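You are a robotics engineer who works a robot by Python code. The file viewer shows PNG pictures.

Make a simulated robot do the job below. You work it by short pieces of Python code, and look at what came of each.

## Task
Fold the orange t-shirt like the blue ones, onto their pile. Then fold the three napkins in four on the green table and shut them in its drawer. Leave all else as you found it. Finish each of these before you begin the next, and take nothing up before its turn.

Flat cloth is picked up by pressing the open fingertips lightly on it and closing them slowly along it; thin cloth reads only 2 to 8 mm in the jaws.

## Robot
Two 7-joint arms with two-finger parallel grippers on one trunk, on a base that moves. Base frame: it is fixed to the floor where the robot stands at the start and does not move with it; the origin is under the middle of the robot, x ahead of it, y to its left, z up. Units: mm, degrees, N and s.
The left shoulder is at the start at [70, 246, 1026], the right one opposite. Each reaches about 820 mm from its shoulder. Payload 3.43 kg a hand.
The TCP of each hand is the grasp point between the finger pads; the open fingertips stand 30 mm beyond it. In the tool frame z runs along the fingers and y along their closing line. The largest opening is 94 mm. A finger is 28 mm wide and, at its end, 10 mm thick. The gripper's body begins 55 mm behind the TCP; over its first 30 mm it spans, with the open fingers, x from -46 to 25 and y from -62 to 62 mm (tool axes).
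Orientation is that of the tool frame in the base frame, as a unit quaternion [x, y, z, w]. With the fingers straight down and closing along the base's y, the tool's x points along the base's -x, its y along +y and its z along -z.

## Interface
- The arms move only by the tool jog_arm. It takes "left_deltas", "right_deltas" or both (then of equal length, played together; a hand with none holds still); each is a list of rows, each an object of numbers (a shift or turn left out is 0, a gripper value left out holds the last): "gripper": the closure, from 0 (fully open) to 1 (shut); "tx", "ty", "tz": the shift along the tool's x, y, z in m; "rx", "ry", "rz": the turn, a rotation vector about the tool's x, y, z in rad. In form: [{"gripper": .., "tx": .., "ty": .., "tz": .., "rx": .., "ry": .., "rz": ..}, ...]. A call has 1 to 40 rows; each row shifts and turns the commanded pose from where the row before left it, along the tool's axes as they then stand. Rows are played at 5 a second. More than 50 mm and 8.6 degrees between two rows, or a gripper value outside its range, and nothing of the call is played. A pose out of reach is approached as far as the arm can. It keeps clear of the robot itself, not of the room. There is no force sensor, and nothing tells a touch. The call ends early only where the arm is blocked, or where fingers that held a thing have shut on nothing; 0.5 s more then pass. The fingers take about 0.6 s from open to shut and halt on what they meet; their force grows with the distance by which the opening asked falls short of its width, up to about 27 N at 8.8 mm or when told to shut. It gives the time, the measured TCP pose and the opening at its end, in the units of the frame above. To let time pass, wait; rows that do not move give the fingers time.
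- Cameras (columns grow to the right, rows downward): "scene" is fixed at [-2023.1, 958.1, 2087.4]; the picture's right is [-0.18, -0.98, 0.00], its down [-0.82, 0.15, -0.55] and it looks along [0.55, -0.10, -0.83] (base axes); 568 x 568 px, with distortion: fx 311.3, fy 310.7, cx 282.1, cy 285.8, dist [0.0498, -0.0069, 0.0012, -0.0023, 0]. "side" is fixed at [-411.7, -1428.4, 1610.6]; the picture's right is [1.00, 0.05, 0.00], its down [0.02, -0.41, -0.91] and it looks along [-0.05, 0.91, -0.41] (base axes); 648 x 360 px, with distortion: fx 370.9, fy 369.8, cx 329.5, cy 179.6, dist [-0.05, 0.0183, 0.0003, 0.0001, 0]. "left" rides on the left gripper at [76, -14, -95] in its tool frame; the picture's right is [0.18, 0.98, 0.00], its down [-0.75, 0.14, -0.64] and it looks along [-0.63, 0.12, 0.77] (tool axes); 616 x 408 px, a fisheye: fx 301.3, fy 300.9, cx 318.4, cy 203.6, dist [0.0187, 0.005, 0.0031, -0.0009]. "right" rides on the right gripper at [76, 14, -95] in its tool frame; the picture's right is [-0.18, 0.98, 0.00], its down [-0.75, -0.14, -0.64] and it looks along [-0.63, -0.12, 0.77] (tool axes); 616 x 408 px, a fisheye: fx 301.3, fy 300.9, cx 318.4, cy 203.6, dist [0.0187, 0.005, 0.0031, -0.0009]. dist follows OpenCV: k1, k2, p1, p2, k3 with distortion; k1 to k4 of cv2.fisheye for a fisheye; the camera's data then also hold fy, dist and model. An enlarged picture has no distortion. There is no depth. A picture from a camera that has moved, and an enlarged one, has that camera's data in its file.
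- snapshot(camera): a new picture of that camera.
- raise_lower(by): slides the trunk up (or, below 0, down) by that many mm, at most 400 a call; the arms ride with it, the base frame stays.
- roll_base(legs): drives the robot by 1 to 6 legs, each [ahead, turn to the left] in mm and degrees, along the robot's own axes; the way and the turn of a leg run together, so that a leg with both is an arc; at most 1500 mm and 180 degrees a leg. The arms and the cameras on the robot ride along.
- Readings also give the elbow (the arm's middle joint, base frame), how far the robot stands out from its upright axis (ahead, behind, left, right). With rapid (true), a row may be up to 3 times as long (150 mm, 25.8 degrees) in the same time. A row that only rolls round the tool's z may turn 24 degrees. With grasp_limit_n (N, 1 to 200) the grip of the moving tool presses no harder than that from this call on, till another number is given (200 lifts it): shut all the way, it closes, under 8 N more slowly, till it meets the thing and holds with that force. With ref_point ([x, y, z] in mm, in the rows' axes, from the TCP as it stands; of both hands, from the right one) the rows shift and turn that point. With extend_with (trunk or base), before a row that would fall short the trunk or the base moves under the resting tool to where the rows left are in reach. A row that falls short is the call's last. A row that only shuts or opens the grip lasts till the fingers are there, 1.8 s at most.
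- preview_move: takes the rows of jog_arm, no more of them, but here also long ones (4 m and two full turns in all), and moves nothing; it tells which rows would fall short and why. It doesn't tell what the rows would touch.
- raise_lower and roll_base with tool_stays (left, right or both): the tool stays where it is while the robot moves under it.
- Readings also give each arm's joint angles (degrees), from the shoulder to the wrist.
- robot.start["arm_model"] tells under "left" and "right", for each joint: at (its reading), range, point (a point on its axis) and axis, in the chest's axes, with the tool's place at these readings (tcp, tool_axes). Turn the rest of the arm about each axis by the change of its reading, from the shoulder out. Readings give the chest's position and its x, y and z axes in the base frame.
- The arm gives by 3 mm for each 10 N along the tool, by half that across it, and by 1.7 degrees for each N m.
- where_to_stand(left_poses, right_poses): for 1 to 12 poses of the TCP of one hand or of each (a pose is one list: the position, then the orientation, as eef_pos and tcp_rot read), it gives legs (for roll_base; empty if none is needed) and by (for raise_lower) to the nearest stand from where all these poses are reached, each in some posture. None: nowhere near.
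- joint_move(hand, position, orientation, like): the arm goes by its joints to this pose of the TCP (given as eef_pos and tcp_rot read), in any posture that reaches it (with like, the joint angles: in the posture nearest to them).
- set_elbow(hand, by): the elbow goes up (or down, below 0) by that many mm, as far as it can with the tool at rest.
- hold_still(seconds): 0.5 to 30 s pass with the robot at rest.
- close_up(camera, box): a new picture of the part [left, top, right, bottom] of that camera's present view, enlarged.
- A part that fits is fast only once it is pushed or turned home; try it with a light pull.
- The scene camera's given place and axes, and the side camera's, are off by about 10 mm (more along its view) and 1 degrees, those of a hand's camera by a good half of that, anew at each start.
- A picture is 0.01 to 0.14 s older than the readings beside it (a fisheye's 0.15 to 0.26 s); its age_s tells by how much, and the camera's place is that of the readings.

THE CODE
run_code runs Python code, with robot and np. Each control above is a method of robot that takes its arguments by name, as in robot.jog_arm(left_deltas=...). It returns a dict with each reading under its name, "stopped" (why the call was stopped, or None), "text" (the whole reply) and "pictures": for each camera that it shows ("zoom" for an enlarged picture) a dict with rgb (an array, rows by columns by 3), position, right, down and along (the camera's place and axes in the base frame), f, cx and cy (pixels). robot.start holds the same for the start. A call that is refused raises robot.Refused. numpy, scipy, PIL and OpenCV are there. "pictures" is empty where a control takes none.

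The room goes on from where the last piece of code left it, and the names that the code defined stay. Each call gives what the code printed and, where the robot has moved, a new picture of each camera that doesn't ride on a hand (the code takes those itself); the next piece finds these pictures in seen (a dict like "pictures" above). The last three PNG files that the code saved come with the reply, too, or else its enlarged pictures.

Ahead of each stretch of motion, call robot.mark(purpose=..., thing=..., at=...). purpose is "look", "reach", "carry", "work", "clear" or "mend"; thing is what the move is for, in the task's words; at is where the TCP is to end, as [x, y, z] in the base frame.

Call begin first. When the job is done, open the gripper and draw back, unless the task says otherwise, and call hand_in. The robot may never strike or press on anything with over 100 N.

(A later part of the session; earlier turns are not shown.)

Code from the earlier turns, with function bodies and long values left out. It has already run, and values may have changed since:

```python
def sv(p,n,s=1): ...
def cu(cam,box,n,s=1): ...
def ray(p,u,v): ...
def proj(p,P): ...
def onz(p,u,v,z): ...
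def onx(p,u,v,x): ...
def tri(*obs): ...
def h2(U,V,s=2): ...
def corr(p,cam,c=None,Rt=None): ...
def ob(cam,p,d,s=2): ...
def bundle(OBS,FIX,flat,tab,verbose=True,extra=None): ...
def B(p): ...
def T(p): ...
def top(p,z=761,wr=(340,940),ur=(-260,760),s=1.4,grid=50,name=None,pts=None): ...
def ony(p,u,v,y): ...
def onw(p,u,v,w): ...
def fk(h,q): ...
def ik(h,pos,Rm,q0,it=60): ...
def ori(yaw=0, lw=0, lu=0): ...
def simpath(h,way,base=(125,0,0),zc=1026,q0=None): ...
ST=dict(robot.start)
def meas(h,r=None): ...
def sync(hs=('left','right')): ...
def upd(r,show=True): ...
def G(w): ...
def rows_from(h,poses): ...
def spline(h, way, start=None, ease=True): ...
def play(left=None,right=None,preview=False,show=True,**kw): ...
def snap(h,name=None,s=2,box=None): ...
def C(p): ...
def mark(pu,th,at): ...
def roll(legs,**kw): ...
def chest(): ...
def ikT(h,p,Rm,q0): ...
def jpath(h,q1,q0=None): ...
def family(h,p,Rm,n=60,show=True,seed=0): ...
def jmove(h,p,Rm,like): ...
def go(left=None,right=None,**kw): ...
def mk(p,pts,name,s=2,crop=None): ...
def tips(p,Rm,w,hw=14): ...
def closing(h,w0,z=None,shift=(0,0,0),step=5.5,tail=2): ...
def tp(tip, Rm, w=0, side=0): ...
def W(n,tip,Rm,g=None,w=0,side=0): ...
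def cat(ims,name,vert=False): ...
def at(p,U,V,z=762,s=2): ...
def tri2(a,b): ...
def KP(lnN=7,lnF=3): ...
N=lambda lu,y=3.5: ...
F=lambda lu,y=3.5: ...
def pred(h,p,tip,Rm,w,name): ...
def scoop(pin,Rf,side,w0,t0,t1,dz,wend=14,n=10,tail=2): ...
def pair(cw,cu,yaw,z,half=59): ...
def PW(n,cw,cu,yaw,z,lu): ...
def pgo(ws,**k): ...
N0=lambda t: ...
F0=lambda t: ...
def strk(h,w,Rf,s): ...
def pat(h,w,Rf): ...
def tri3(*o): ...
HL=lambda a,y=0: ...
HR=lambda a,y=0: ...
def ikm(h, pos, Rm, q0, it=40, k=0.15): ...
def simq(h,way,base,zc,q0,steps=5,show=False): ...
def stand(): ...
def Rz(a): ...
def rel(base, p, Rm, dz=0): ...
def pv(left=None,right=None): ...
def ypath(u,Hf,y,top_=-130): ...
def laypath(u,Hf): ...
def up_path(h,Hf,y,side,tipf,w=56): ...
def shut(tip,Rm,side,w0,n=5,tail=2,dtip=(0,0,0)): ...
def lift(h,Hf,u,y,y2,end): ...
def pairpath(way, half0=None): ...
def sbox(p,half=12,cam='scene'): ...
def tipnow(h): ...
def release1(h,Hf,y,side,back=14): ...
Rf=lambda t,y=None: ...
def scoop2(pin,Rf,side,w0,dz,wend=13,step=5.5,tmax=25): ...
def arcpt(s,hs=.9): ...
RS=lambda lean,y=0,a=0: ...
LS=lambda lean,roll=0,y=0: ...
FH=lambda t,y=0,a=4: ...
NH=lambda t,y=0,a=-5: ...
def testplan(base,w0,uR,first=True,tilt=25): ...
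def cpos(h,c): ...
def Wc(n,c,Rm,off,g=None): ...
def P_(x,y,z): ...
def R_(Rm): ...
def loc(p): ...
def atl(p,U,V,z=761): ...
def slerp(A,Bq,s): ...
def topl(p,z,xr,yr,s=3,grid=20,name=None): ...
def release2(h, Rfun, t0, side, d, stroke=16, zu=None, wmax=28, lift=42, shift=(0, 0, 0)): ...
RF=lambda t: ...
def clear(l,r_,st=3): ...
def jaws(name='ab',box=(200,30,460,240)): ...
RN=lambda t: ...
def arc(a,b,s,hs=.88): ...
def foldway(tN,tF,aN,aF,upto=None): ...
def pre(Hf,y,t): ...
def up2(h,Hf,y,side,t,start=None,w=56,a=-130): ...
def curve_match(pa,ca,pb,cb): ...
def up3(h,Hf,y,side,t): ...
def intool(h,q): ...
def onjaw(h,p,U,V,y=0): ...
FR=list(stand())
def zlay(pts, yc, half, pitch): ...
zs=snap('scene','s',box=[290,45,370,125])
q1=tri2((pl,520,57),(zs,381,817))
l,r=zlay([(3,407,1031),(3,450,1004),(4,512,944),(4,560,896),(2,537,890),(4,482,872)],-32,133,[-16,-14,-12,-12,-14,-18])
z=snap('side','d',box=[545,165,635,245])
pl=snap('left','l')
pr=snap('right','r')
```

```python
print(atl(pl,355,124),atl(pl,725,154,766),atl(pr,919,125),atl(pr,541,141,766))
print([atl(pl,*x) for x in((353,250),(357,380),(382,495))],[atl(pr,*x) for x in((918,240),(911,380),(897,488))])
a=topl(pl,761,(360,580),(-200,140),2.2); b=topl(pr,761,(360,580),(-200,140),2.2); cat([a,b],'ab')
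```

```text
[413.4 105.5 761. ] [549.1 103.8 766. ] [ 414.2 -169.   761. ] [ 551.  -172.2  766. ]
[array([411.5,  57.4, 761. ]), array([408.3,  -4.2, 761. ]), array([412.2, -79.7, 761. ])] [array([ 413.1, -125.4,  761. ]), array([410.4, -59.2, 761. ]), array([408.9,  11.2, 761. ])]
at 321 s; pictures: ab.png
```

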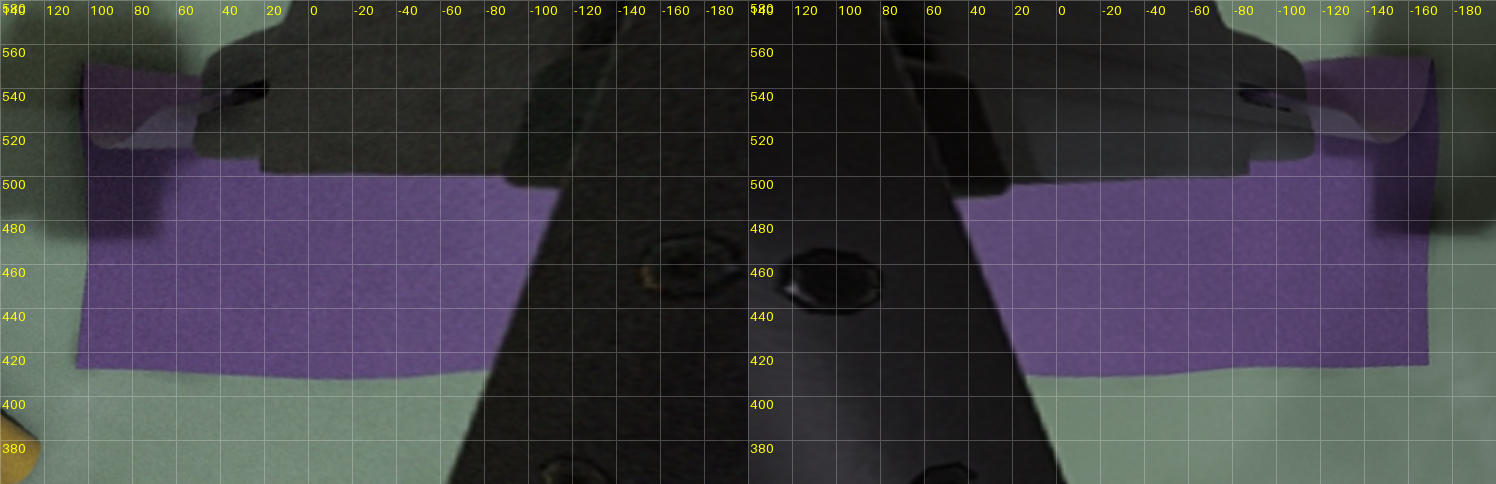

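```python
yl,yr=105.5-3-14,-169+3+14
l=spline('left',[W(3,P_(465,yl,829),R_(HL(-23))),W(3,P_(447,yl,797),R_(HL(-28))),W(4,P_(440,yl,771),R_(HL(-30)))])
r=spline('right',[W(3,P_(467,yr,828),R_(HR(-23))),W(3,P_(450,yr,797),R_(HR(-28))),W(4,P_(443,yr,771),R_(HR(-30)))])
mark('work','purple napkin',l[-1][0])
go(l,r)
z=snap('side','d',box=[555,195,625,245]); pl=snap('left','l'); pr=snap('right','r')
print(atl(pl,355,124))
```

```text
t 323.5 stopped None base [199.8  48.4] -7.2 chest z 1024.6
  left [634.1  81.8 797.4] err [ 1.7 -1.1  0.4] 0.4 w 1.9 q [108, 37, 62, 132, -97, -86, 38] elb [ 560.  406. 1087.]
  right [ 606.5 -155.3  797.7] err [1.3 0.7 0.7] 0.4 w 1.9 q [102, 55, 66, 137, -102, -86, 25] elb [ 395. -446. 1052.]
[378.3 132.4 761. ]
at 323 s; pictures: scene, side, d.png, l.png, r.png
```

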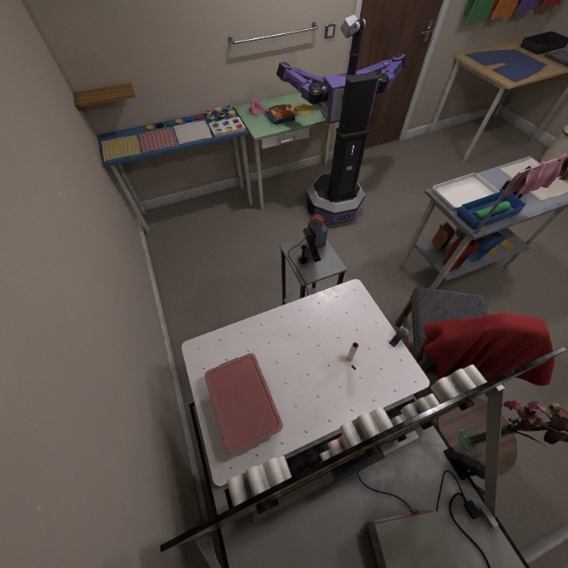

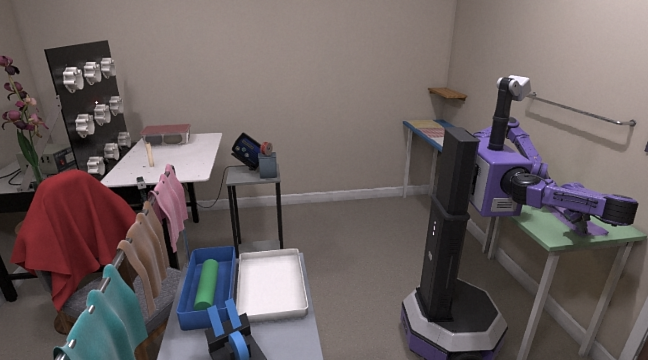

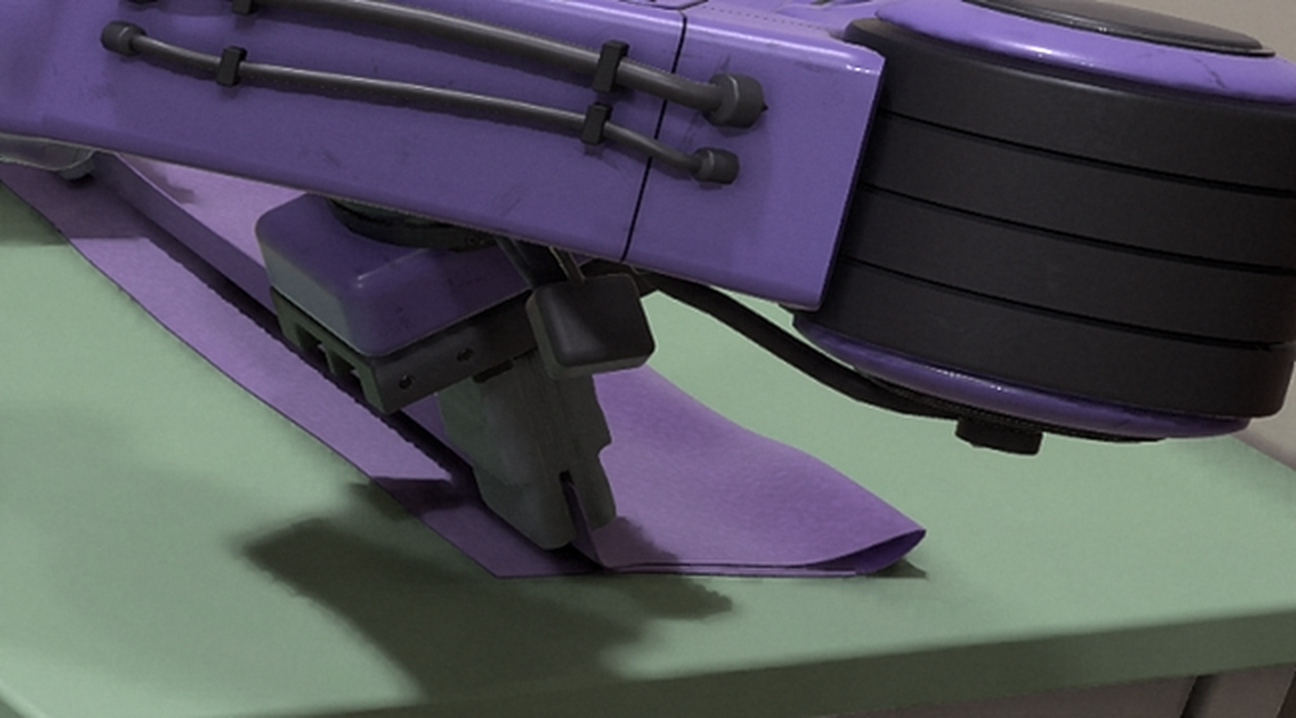

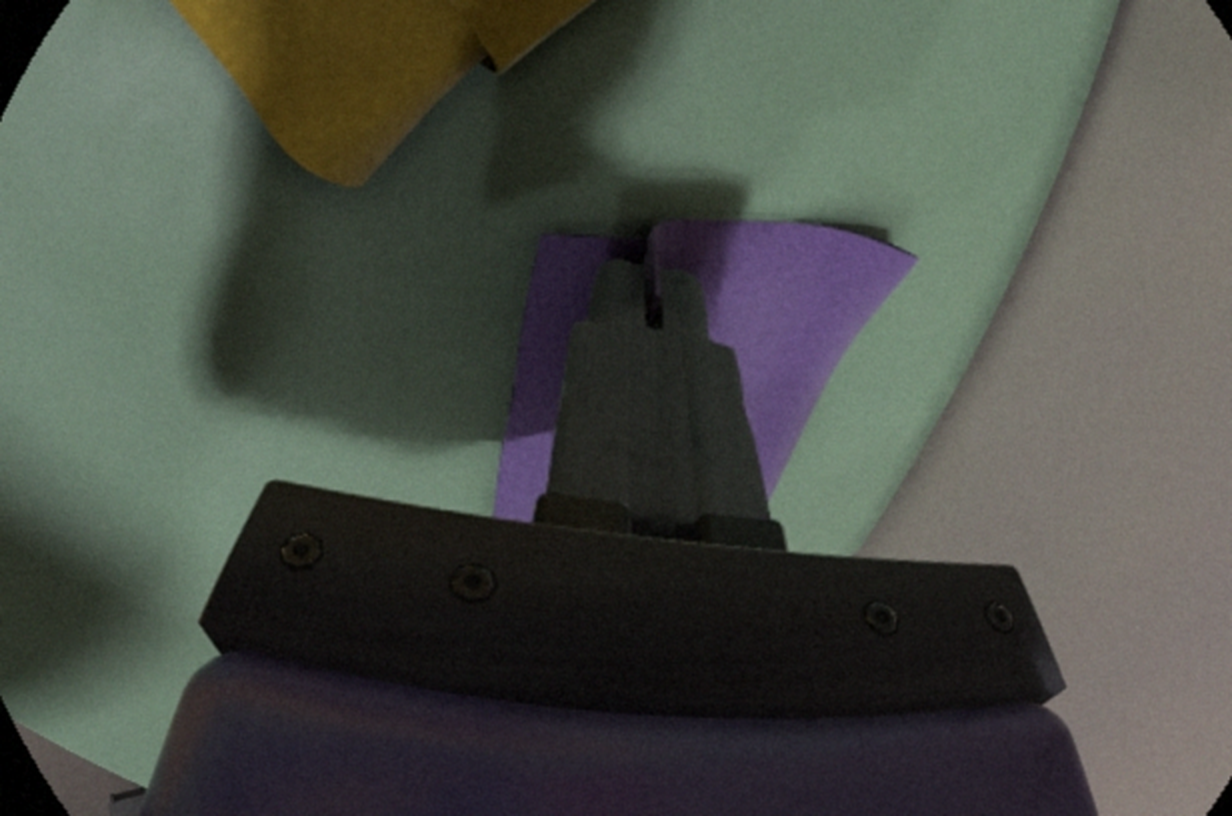

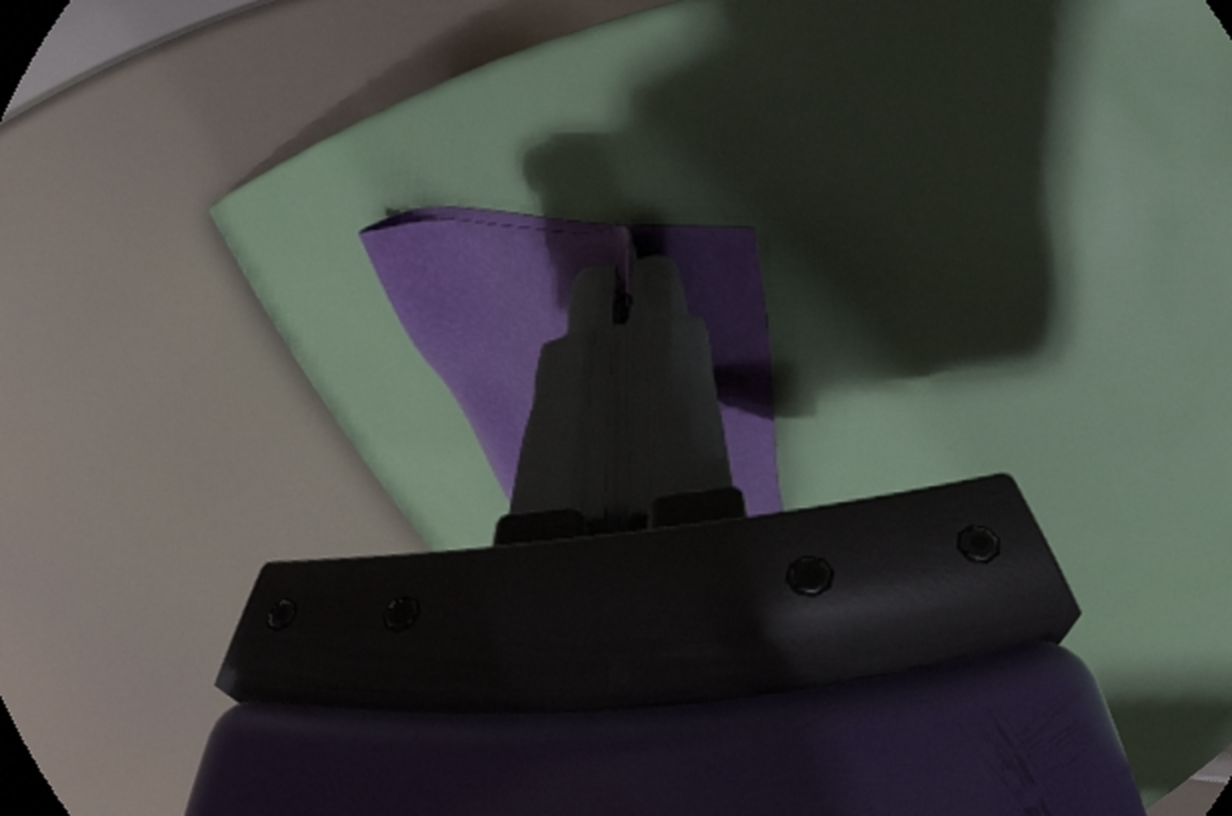

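```python
print(atl(pl,541,236),atl(pr,755,227))
d=Rz(FR[2])@[-1,0,0]
l=release2('left',lambda t:R_(HL(-t)),30,1,d,14,772,30,45); r=release2('right',lambda t:R_(HR(-t)),30,-1,d,14,772,30,45)
for x in l: 
    w=94*(1-x[2]); print(loc(x[0]+x[1]@[0,w/2,30]),loc(x[0]+x[1]@[0,-w/2-10,30]),round(w))
play(l,r,preview=True)
```

```text
[417.9 106.  761. ] [ 415.6 -171.2  761. ]
[439.1  88.5 770.6] [430.   88.5 766.5] 0
[439.2  88.5 771.1] [422.   88.5 765.8] 8
[439.   88.5 771. ] [413.4  88.5 766.5] 16
[437.1  88.5 771.7] [404.3  88.5 768. ] 23
[433.7  88.5 772. ] [393.8  88.5 769.9] 30
[429.1  88.5 772. ] [389.2  88.5 770.6] 30
[426.   88.5 772. ] [386.   88.5 771.3] 30
[425.7  88.5 782.6] [384.4  88.5 782.1] 31
[425.7  88.5 802.8] [383.   88.5 802.6] 33
[426.   88.5 817. ] [382.   88.5 817. ] 34
left_deltas 10 rows, max 20.4 7.0
right_deltas 10 rows, max 20.4 7.0
every row is in reach
at 323 s; pictures: scene, side
```

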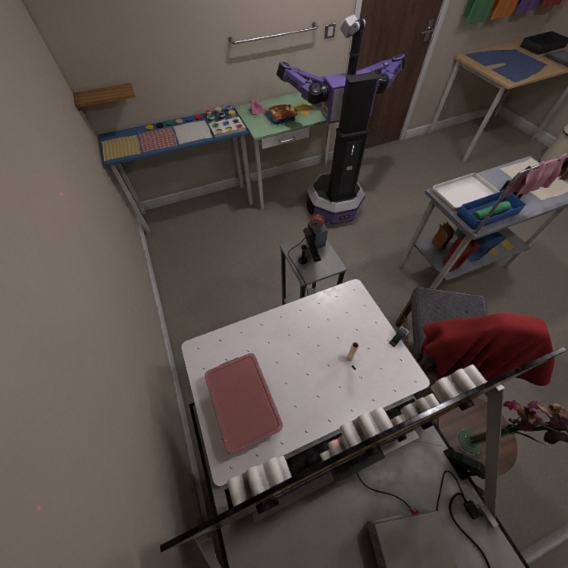

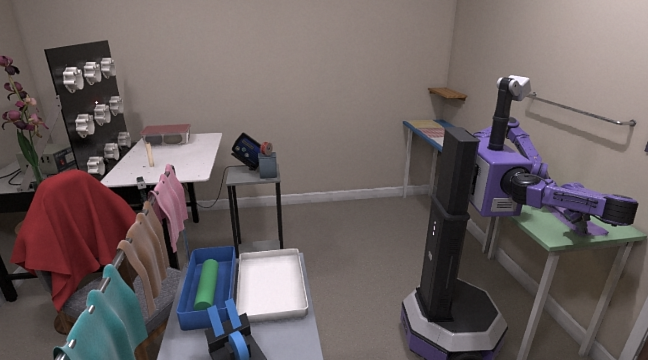

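```python
mark('clear','purple napkin',l[-1][0])
play(l,r)
z=snap('side','d',box=[555,195,625,245]); pl=snap('left','l'); pr=snap('right','r')
```

```text
t 326.0 stopped None base [199.8  48.4] -7.2 chest z 1023.9
  left [618.   84.9 847.1] err [ 1.5 -0.   0.1] 0.2 w 33.3 q [112, 37, 70, 118, -50, -91, 14] elb [ 552.  406. 1110.]
  right [ 590.7 -154.5  847. ] err [ 1.4 -0.5  0. ] 0.4 w 34.2 q [111, 50, 70, 122, -52, -96, 8] elb [ 407. -431. 1089.]
at 326 s; pictures: scene, side, d.png, l.png, r.png
```

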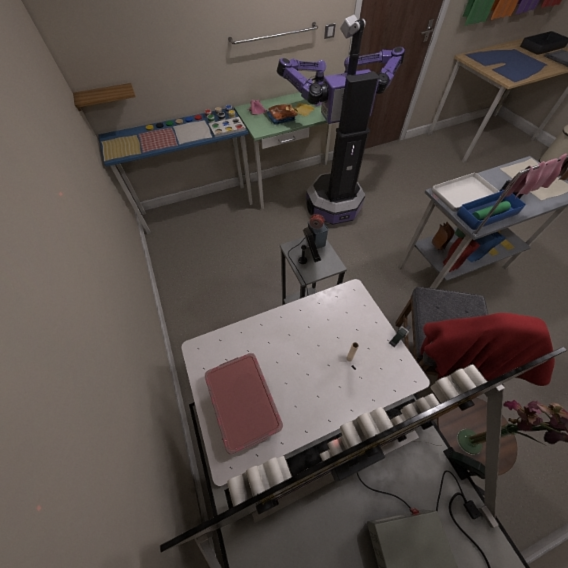

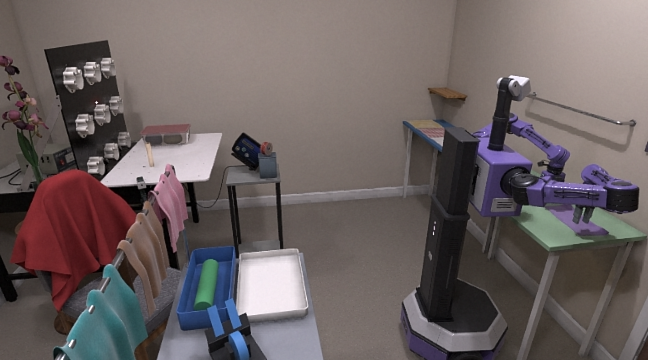

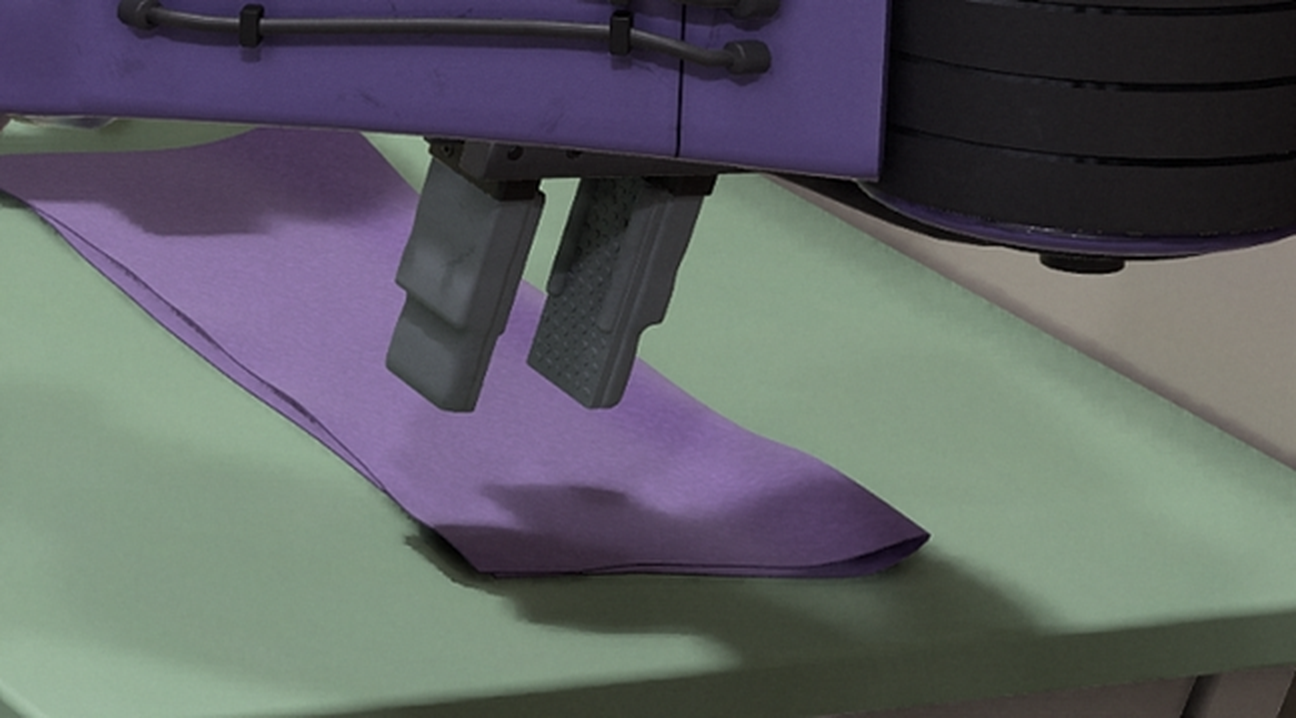

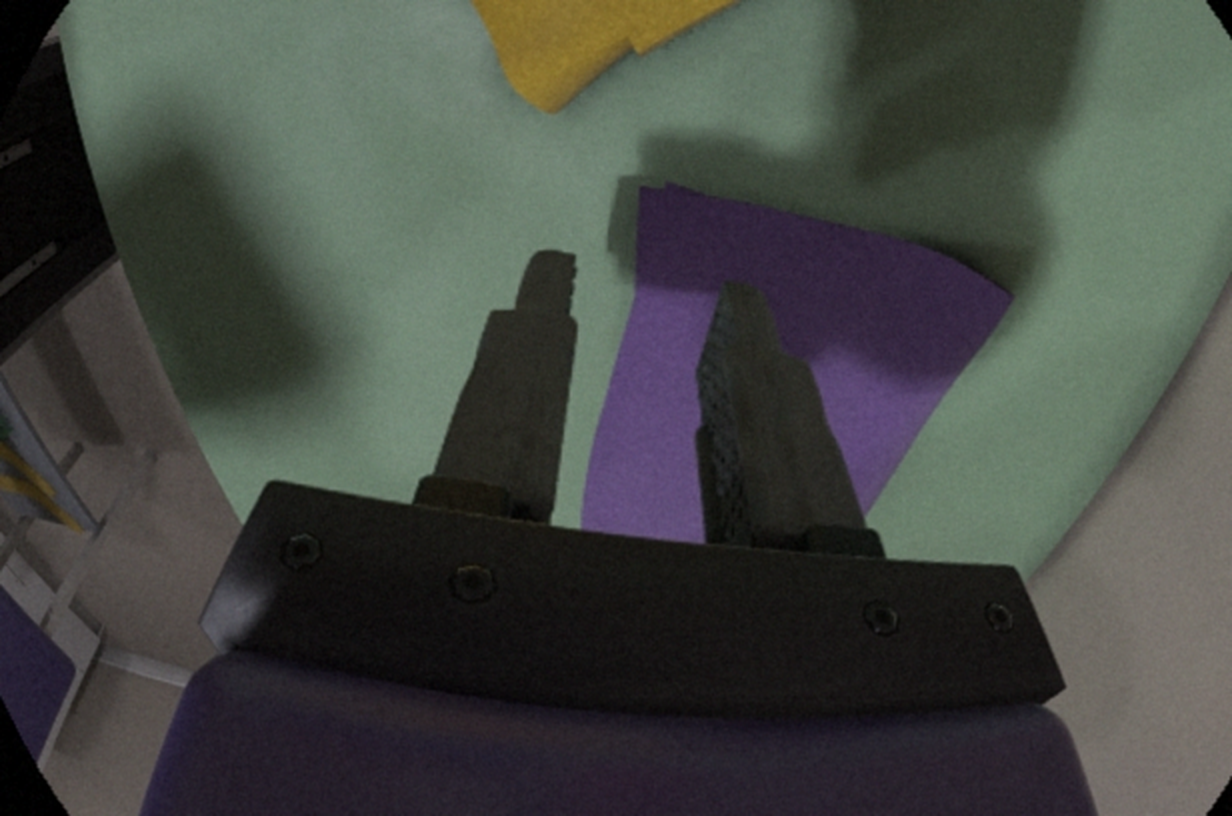

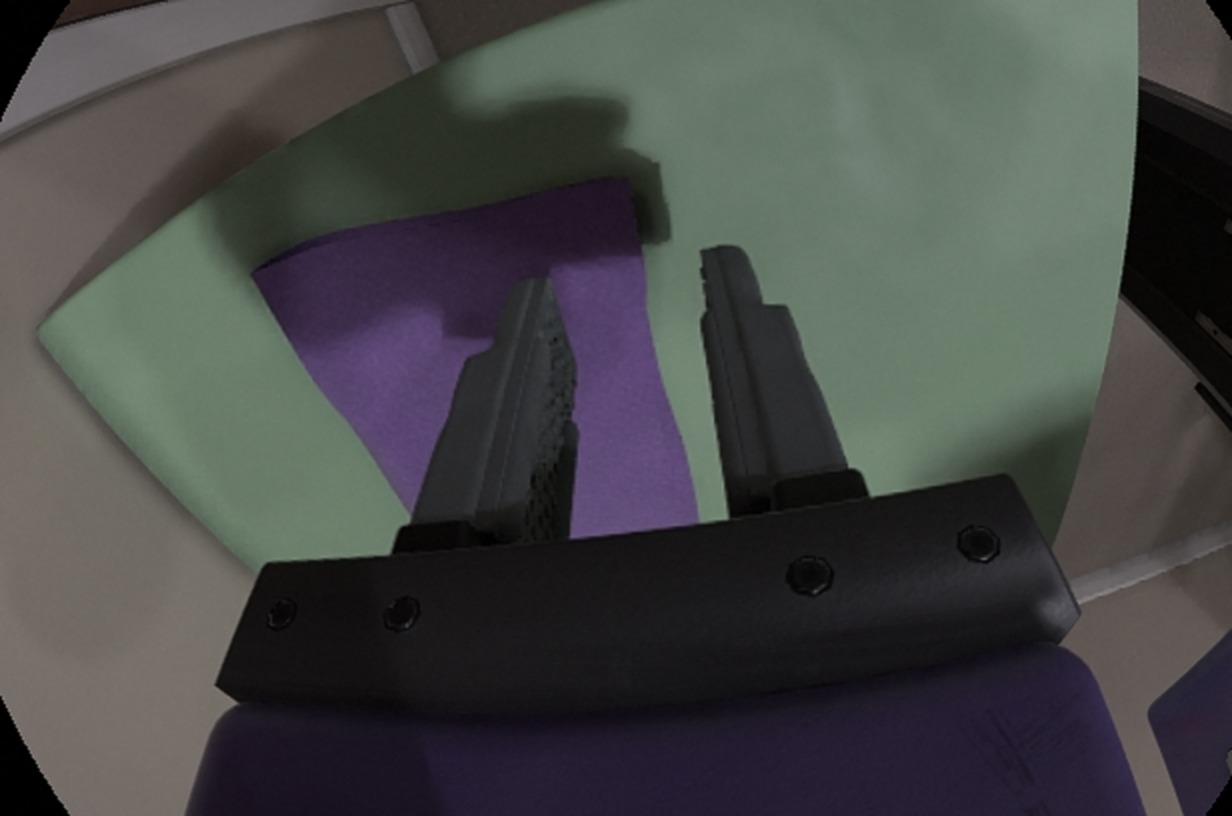

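```python
zr=snap('right','r',box=[110,40,340,200]); 
a=topl(pl,762,(390,580),(-20,130),3.5); b=topl(zr,762,(390,580),(-200,-50),3.5); cat([a,b],'ab')
print(atl(pl,640,187),atl(pl,668,183,763),atl(pl,1013,295,772))
print(tri2((pr,252,272),(z,930,536)),loc(tri2((pr,252,272),(z,930,536))[0]))
```

```text
[408.1 102.5 761. ] [416.  106.1 763. ] [544.6 101.6 772. ]
(array([ 720.8, -191.8,  774.6]), [0.6, 0.6]) [ 547.1 -173.   774.6]
at 326 s; pictures: r.png, ab.png
```

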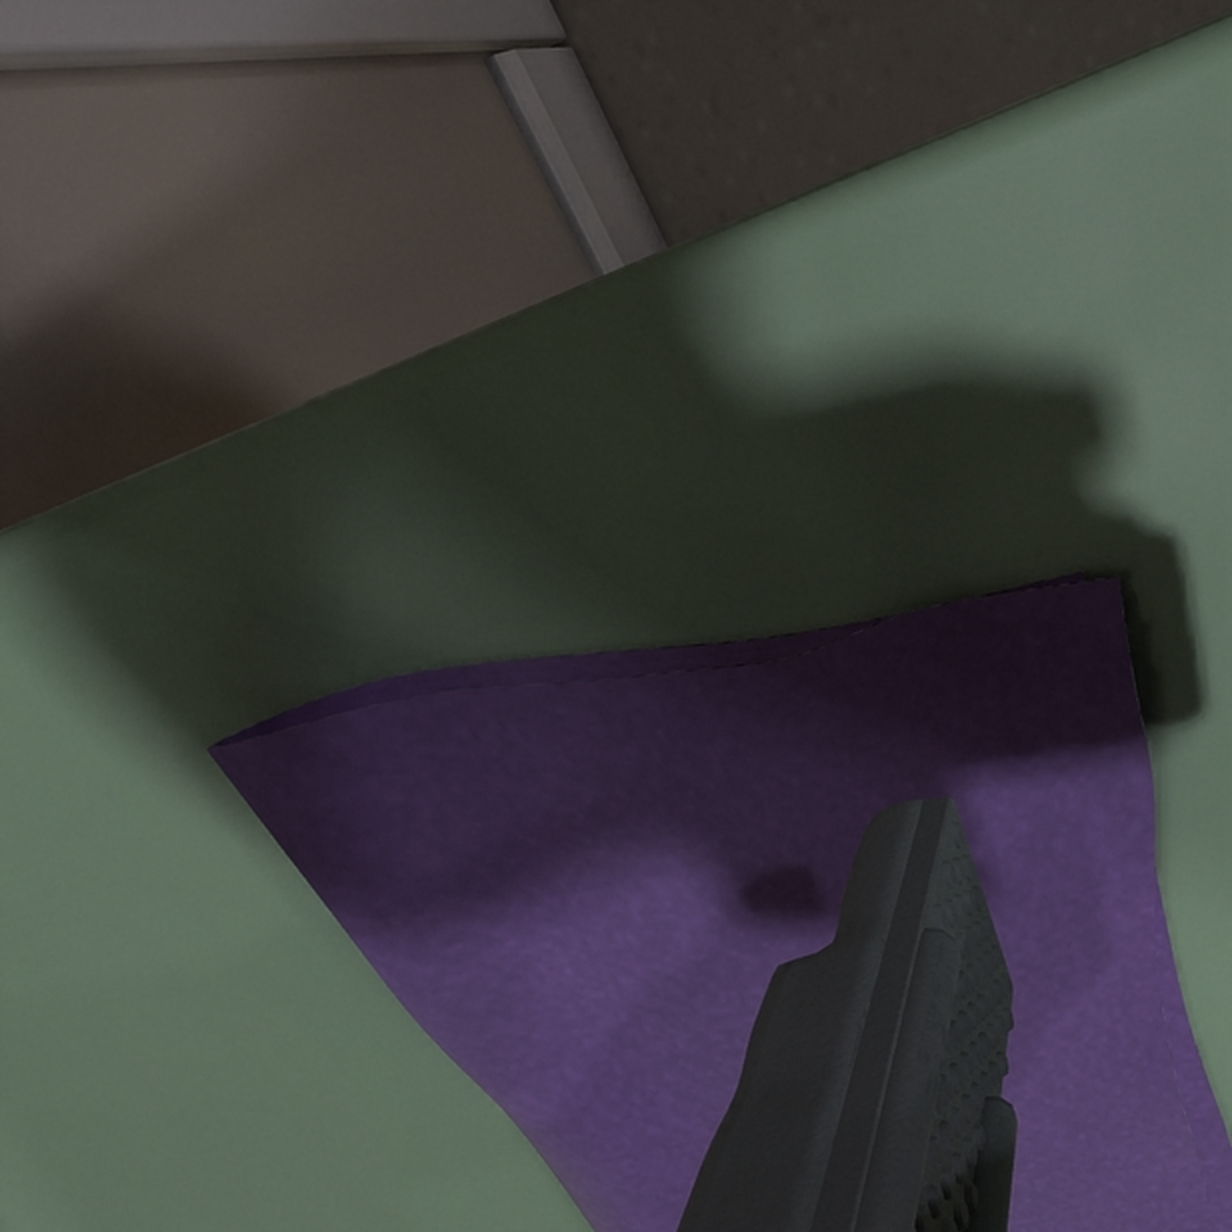

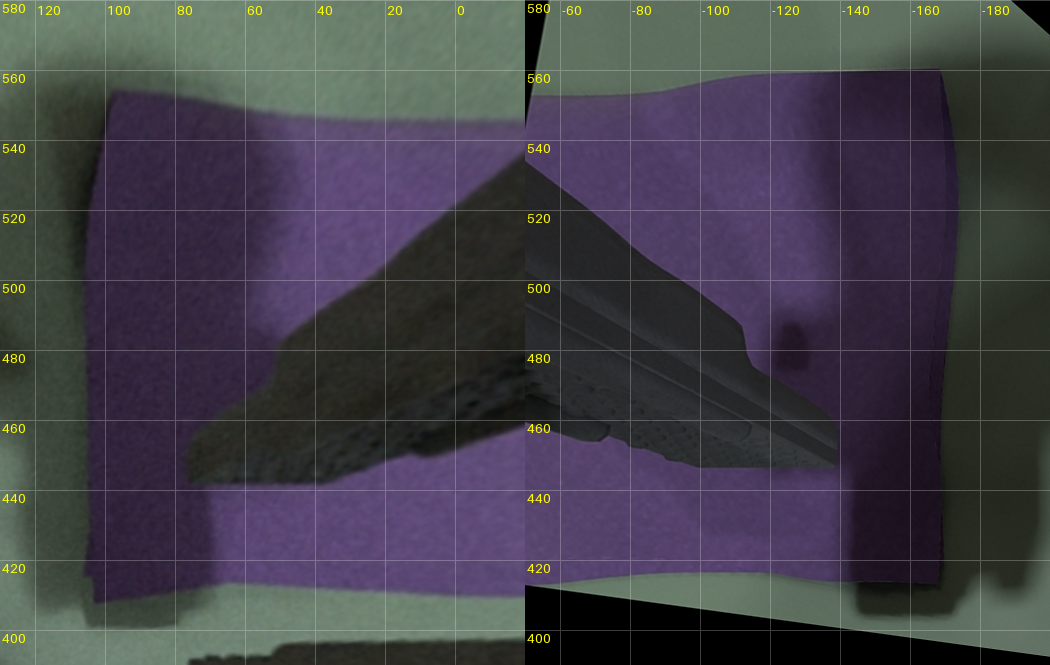

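```python
pinL=P_(434,-169+35,759.2); pinR=P_(530,-173+35,759.2); w0=44
def RfL(t,a=0): return R_(NH(-t,0,a))
def RfR(t,a=8): return R_(FH(-t,0,a))
t0=np.degrees(np.arcsin(1.3/w0))
for aR,aL in((4,0),(8,0),(12,0),(16,0)):
    l=spline('left',[W(6,P_(420,0,835),R_(ori(-48,-3)),G(40)),W(7,pinL+[0,0,50],RfL(t0,aL),G(w0),w0,1),W(5,pinL,RfL(t0,aL),G(w0),w0,1)])
    r=spline('right',[W(6,P_(500,-160,830),R_(ori(132,4)),G(40)),W(7,pinR+[0,0,50],RfR(t0,aR),G(w0),w0,-1),W(5,pinR,RfR(t0,aR),G(w0),w0,-1)])
    print(aR); play(l,r,preview=True); print(clear(l,r))
for h,x in(('left',l),('right',r)): simq(h,[(q[0],q[1]) for q in x[2::3]],stand(),1025,ST[h+'_joint angles'],3,True)
```

```text
4
left_deltas 18 rows, max 30.3 7.0
right_deltas 18 rows, max 18.8 7.0
every row is in reach
[235, 206, 167, 114, 82, 82, 82]
8
left_deltas 18 rows, max 30.3 7.0
right_deltas 18 rows, max 18.7 7.0
every row is in reach
[235, 206, 168, 117, 90, 90, 90]
12
left_deltas 18 rows, max 30.3 7.0
right_deltas 18 rows, max 18.6 7.0
every row is in reach
[235, 206, 169, 121, 96, 96, 96]
16
left_deltas 18 rows, max 30.3 7.0
right_deltas 18 rows, max 18.5 7.1
every row is in reach
[235, 206, 170, 125, 101, 101, 100]
left [616.  50. 858.] err 0.2 [116.  30.  68. 115. -48. -87.  35.] marg 29.0 4 elbow [ 556.  372. 1133.] wrist [ 611.   52. 1048.]
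left [615.  -4. 865.] err 0.0 [120.  18.  67. 107. -45. -83.  56.] marg 37.0 4 elbow [ 559.  314. 1155.] wrist [ 605.   -3. 1055.]
left [613. -83. 859.] err 0.0 [114.   3.  71.  91. -42. -88.  79.] marg 26.0 2 elbow [ 566.  236. 1134.] wrist [ 606.  -86. 1049.]
left [ 611. -155.  844.] err 0.0 [  99.  -10.   82.   72.  -47. -103.  106.] marg 13.0 2 elbow [ 565.  171. 1065.] wrist [ 608. -160. 1034.]
left [ 611. -162.  818.] err 0.1 [  94.  -11.   82.   69.  -51. -103.  112.] marg 12.0 2 elbow [ 565.  164. 1042.] wrist [ 610. -167. 1008.]
left [ 611. -162.  789.] err 0.2 [  90.  -12.   82.   69.  -56. -101.  112.] marg 11.0 2 elbow [ 565.  163. 1020.] wrist [ 610. -167.  978.]
right [ 634. -164.  855.] err 0.0 [ 107.   47.   74.  111.  -47. -101.  -18.] marg 33.0 4 elbow [ 425. -421. 1080.] wrist [ 640. -166. 1045.]
right [ 678. -173.  860.] err 0.0 [ 102.   42.   79.   98.  -44. -107.  -43.] marg 46.0 4 elbow [ 446. -404. 1070.] wrist [ 691. -175. 1049.]
right [ 699. -177.  855.] err 0.2 [  99.   38.   81.   88.  -39. -111.  -67.] marg 53.0 6 elbow [ 461. -390. 1058.] wrist [ 728. -187. 1042.]
right [ 712. -178.  842.] err 0.2 [  98.   33.   79.   79.  -33. -114.  -91.] marg 50.0 6 elbow [ 476. -371. 1054.] wrist [ 758. -191. 1026.]
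right [ 714. -179.  818.] err 0.1 [  94.   32.   80.   77.  -35. -114.  -99.] marg 50.0 6 elbow [ 481. -365. 1038.] wrist [ 765. -191. 1000.]
right [ 714. -179.  787.] err 0.1 [  91.   32.   80.   76.  -39. -111. -101.] marg 53.0 6 elbow [ 482. -364. 1023.] wrist [ 765. -191.  970.]
at 326 s; pictures: scene, side
```

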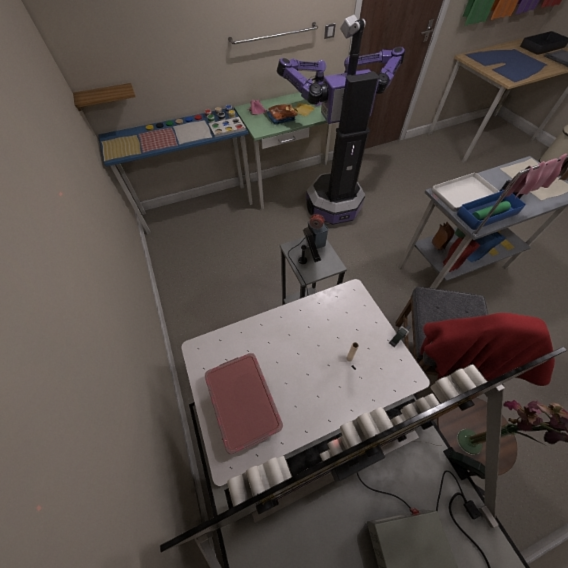

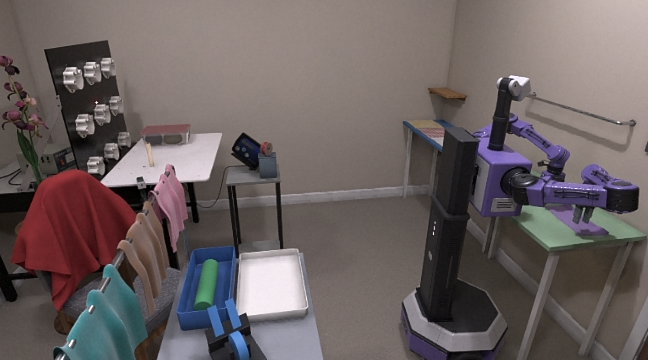

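```python
aR=5; pinR=P_(530,-173+35,760.0)
l=spline('left',[W(6,P_(420,0,835),R_(ori(-48,-3)),G(40)),W(7,pinL+[0,0,50],RfL(t0),G(w0),w0,1),W(5,pinL,RfL(t0),G(w0),w0,1)])
r=spline('right',[W(6,P_(500,-160,830),R_(ori(132,6)),G(40)),W(6,pinR+[0,0,45],RfR(t0,8),G(w0),w0,-1),W(5,pinR,RfR(t0,aR),G(w0),w0,-1)])
mark('reach','purple napkin',l[-1][0])
go(l,r)
z=snap('side','d',box=[555,195,625,245]); ja,jb=jaws(box=(170,30,490,260))
```

```text
t 329.9 stopped None base [199.8  48.4] -7.2 chest z 1023.6
  left [ 611.6 -161.6  790.7] err [1.  0.  2.2] 0.5 w 42.2 q [111, -19, 59, 68, -33, -79, 97] elb [ 538.  136. 1104.]
  right [ 709.  -178.5  791.8] err [ 1.1 -0.5  2.6] 0.4 w 43.2 q [85, 39, 89, 89, -55, -107, -96] elb [ 459. -391. 1004.]
at 330 s; pictures: scene, side, d.png, ab.png
```

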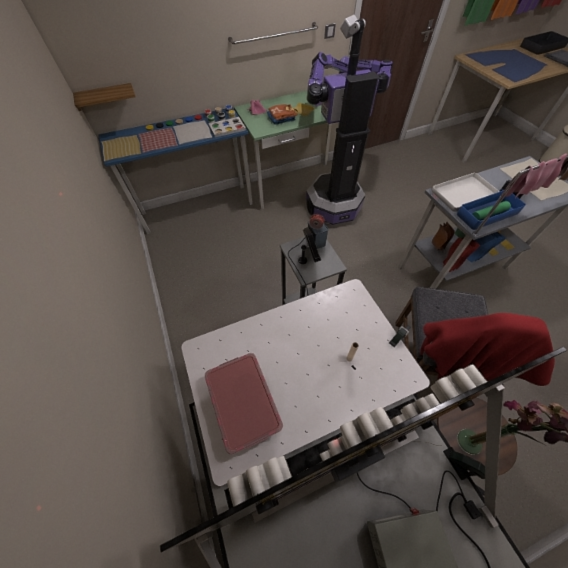

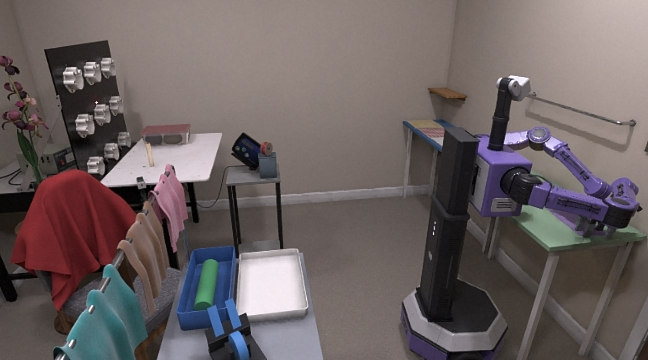

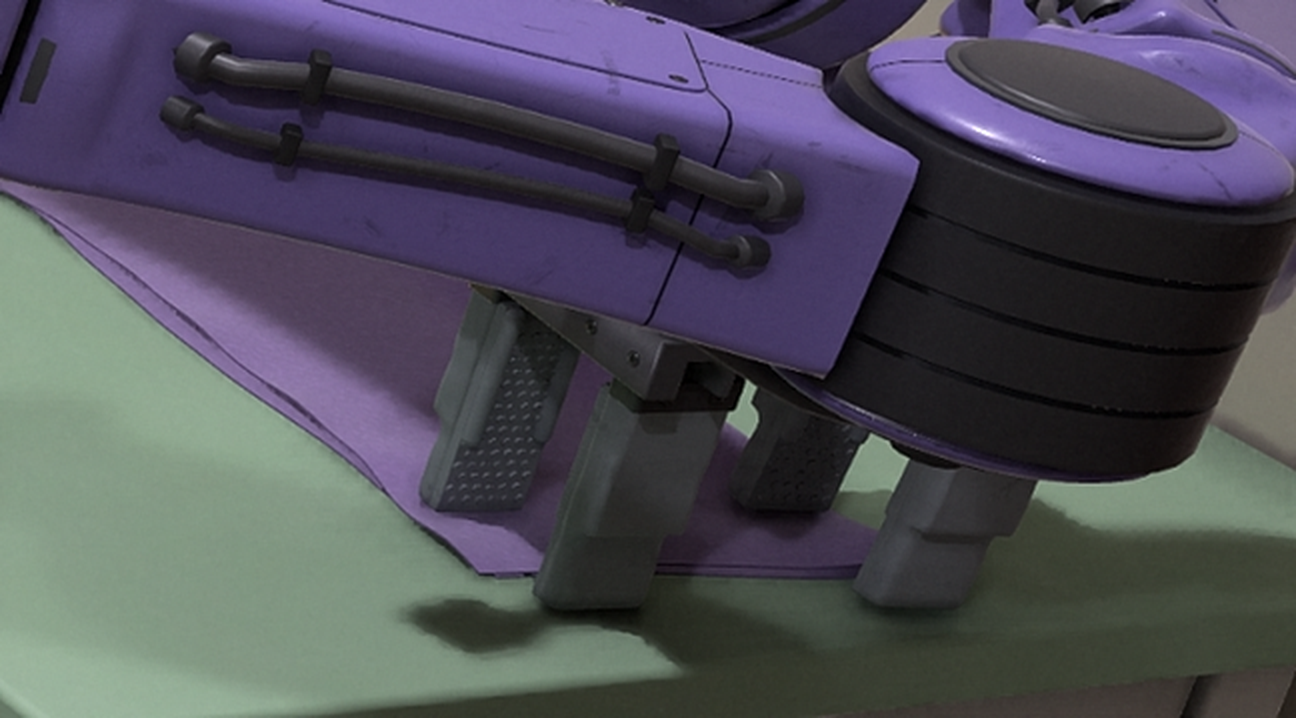

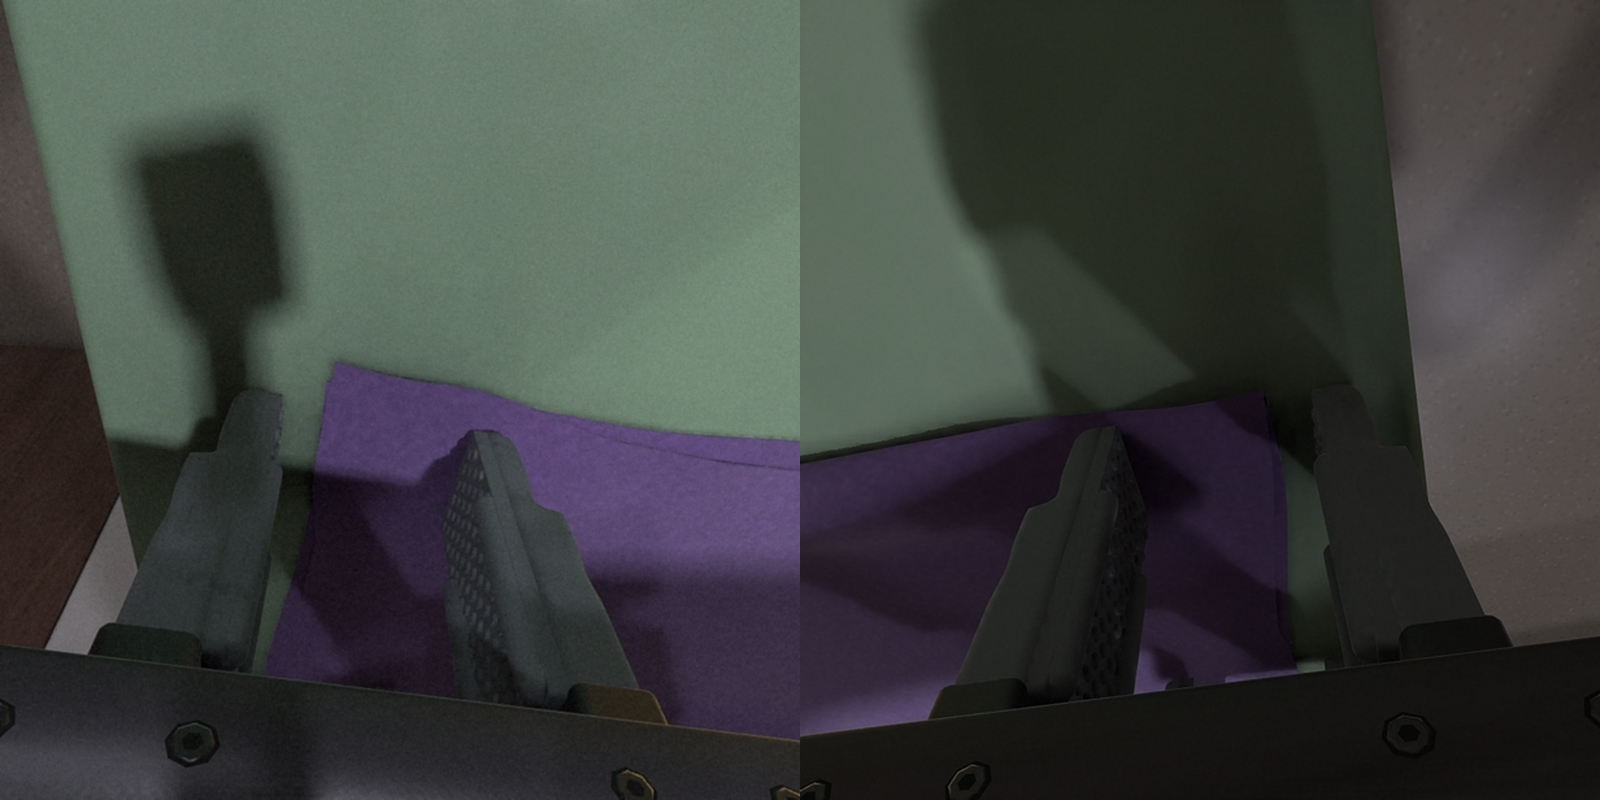

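```python
l=scoop2(pinL,RfL,1,w0,1.3)[:-2]; r=scoop2(pinR,lambda t:RfR(t,aR),-1,w0,1.3)[:-2]
mark('reach','purple napkin',l[-1][0])
go(l,r)
z=snap('side','d',box=[570,205,620,240]); ja,jb=jaws(box=(240,70,400,220))
```

```text
t 331.5 stopped None base [199.8  48.4] -7.3 chest z 1023.4
  left [ 612.5 -150.5  791.1] err [ 0.2 -2.2  2.7] 0.4 w 13.1 q [112, -20, 58, 68, -31, -83, 98] elb [ 536.  134. 1107.]
  right [ 709.8 -168.7  792.3] err [ 0.2 -4.1  3.2] 1.0 w 13.4 q [85, 39, 90, 89, -55, -104, -98] elb [ 459. -391. 1001.]
at 332 s; pictures: scene, side, d.png, ab.png
```

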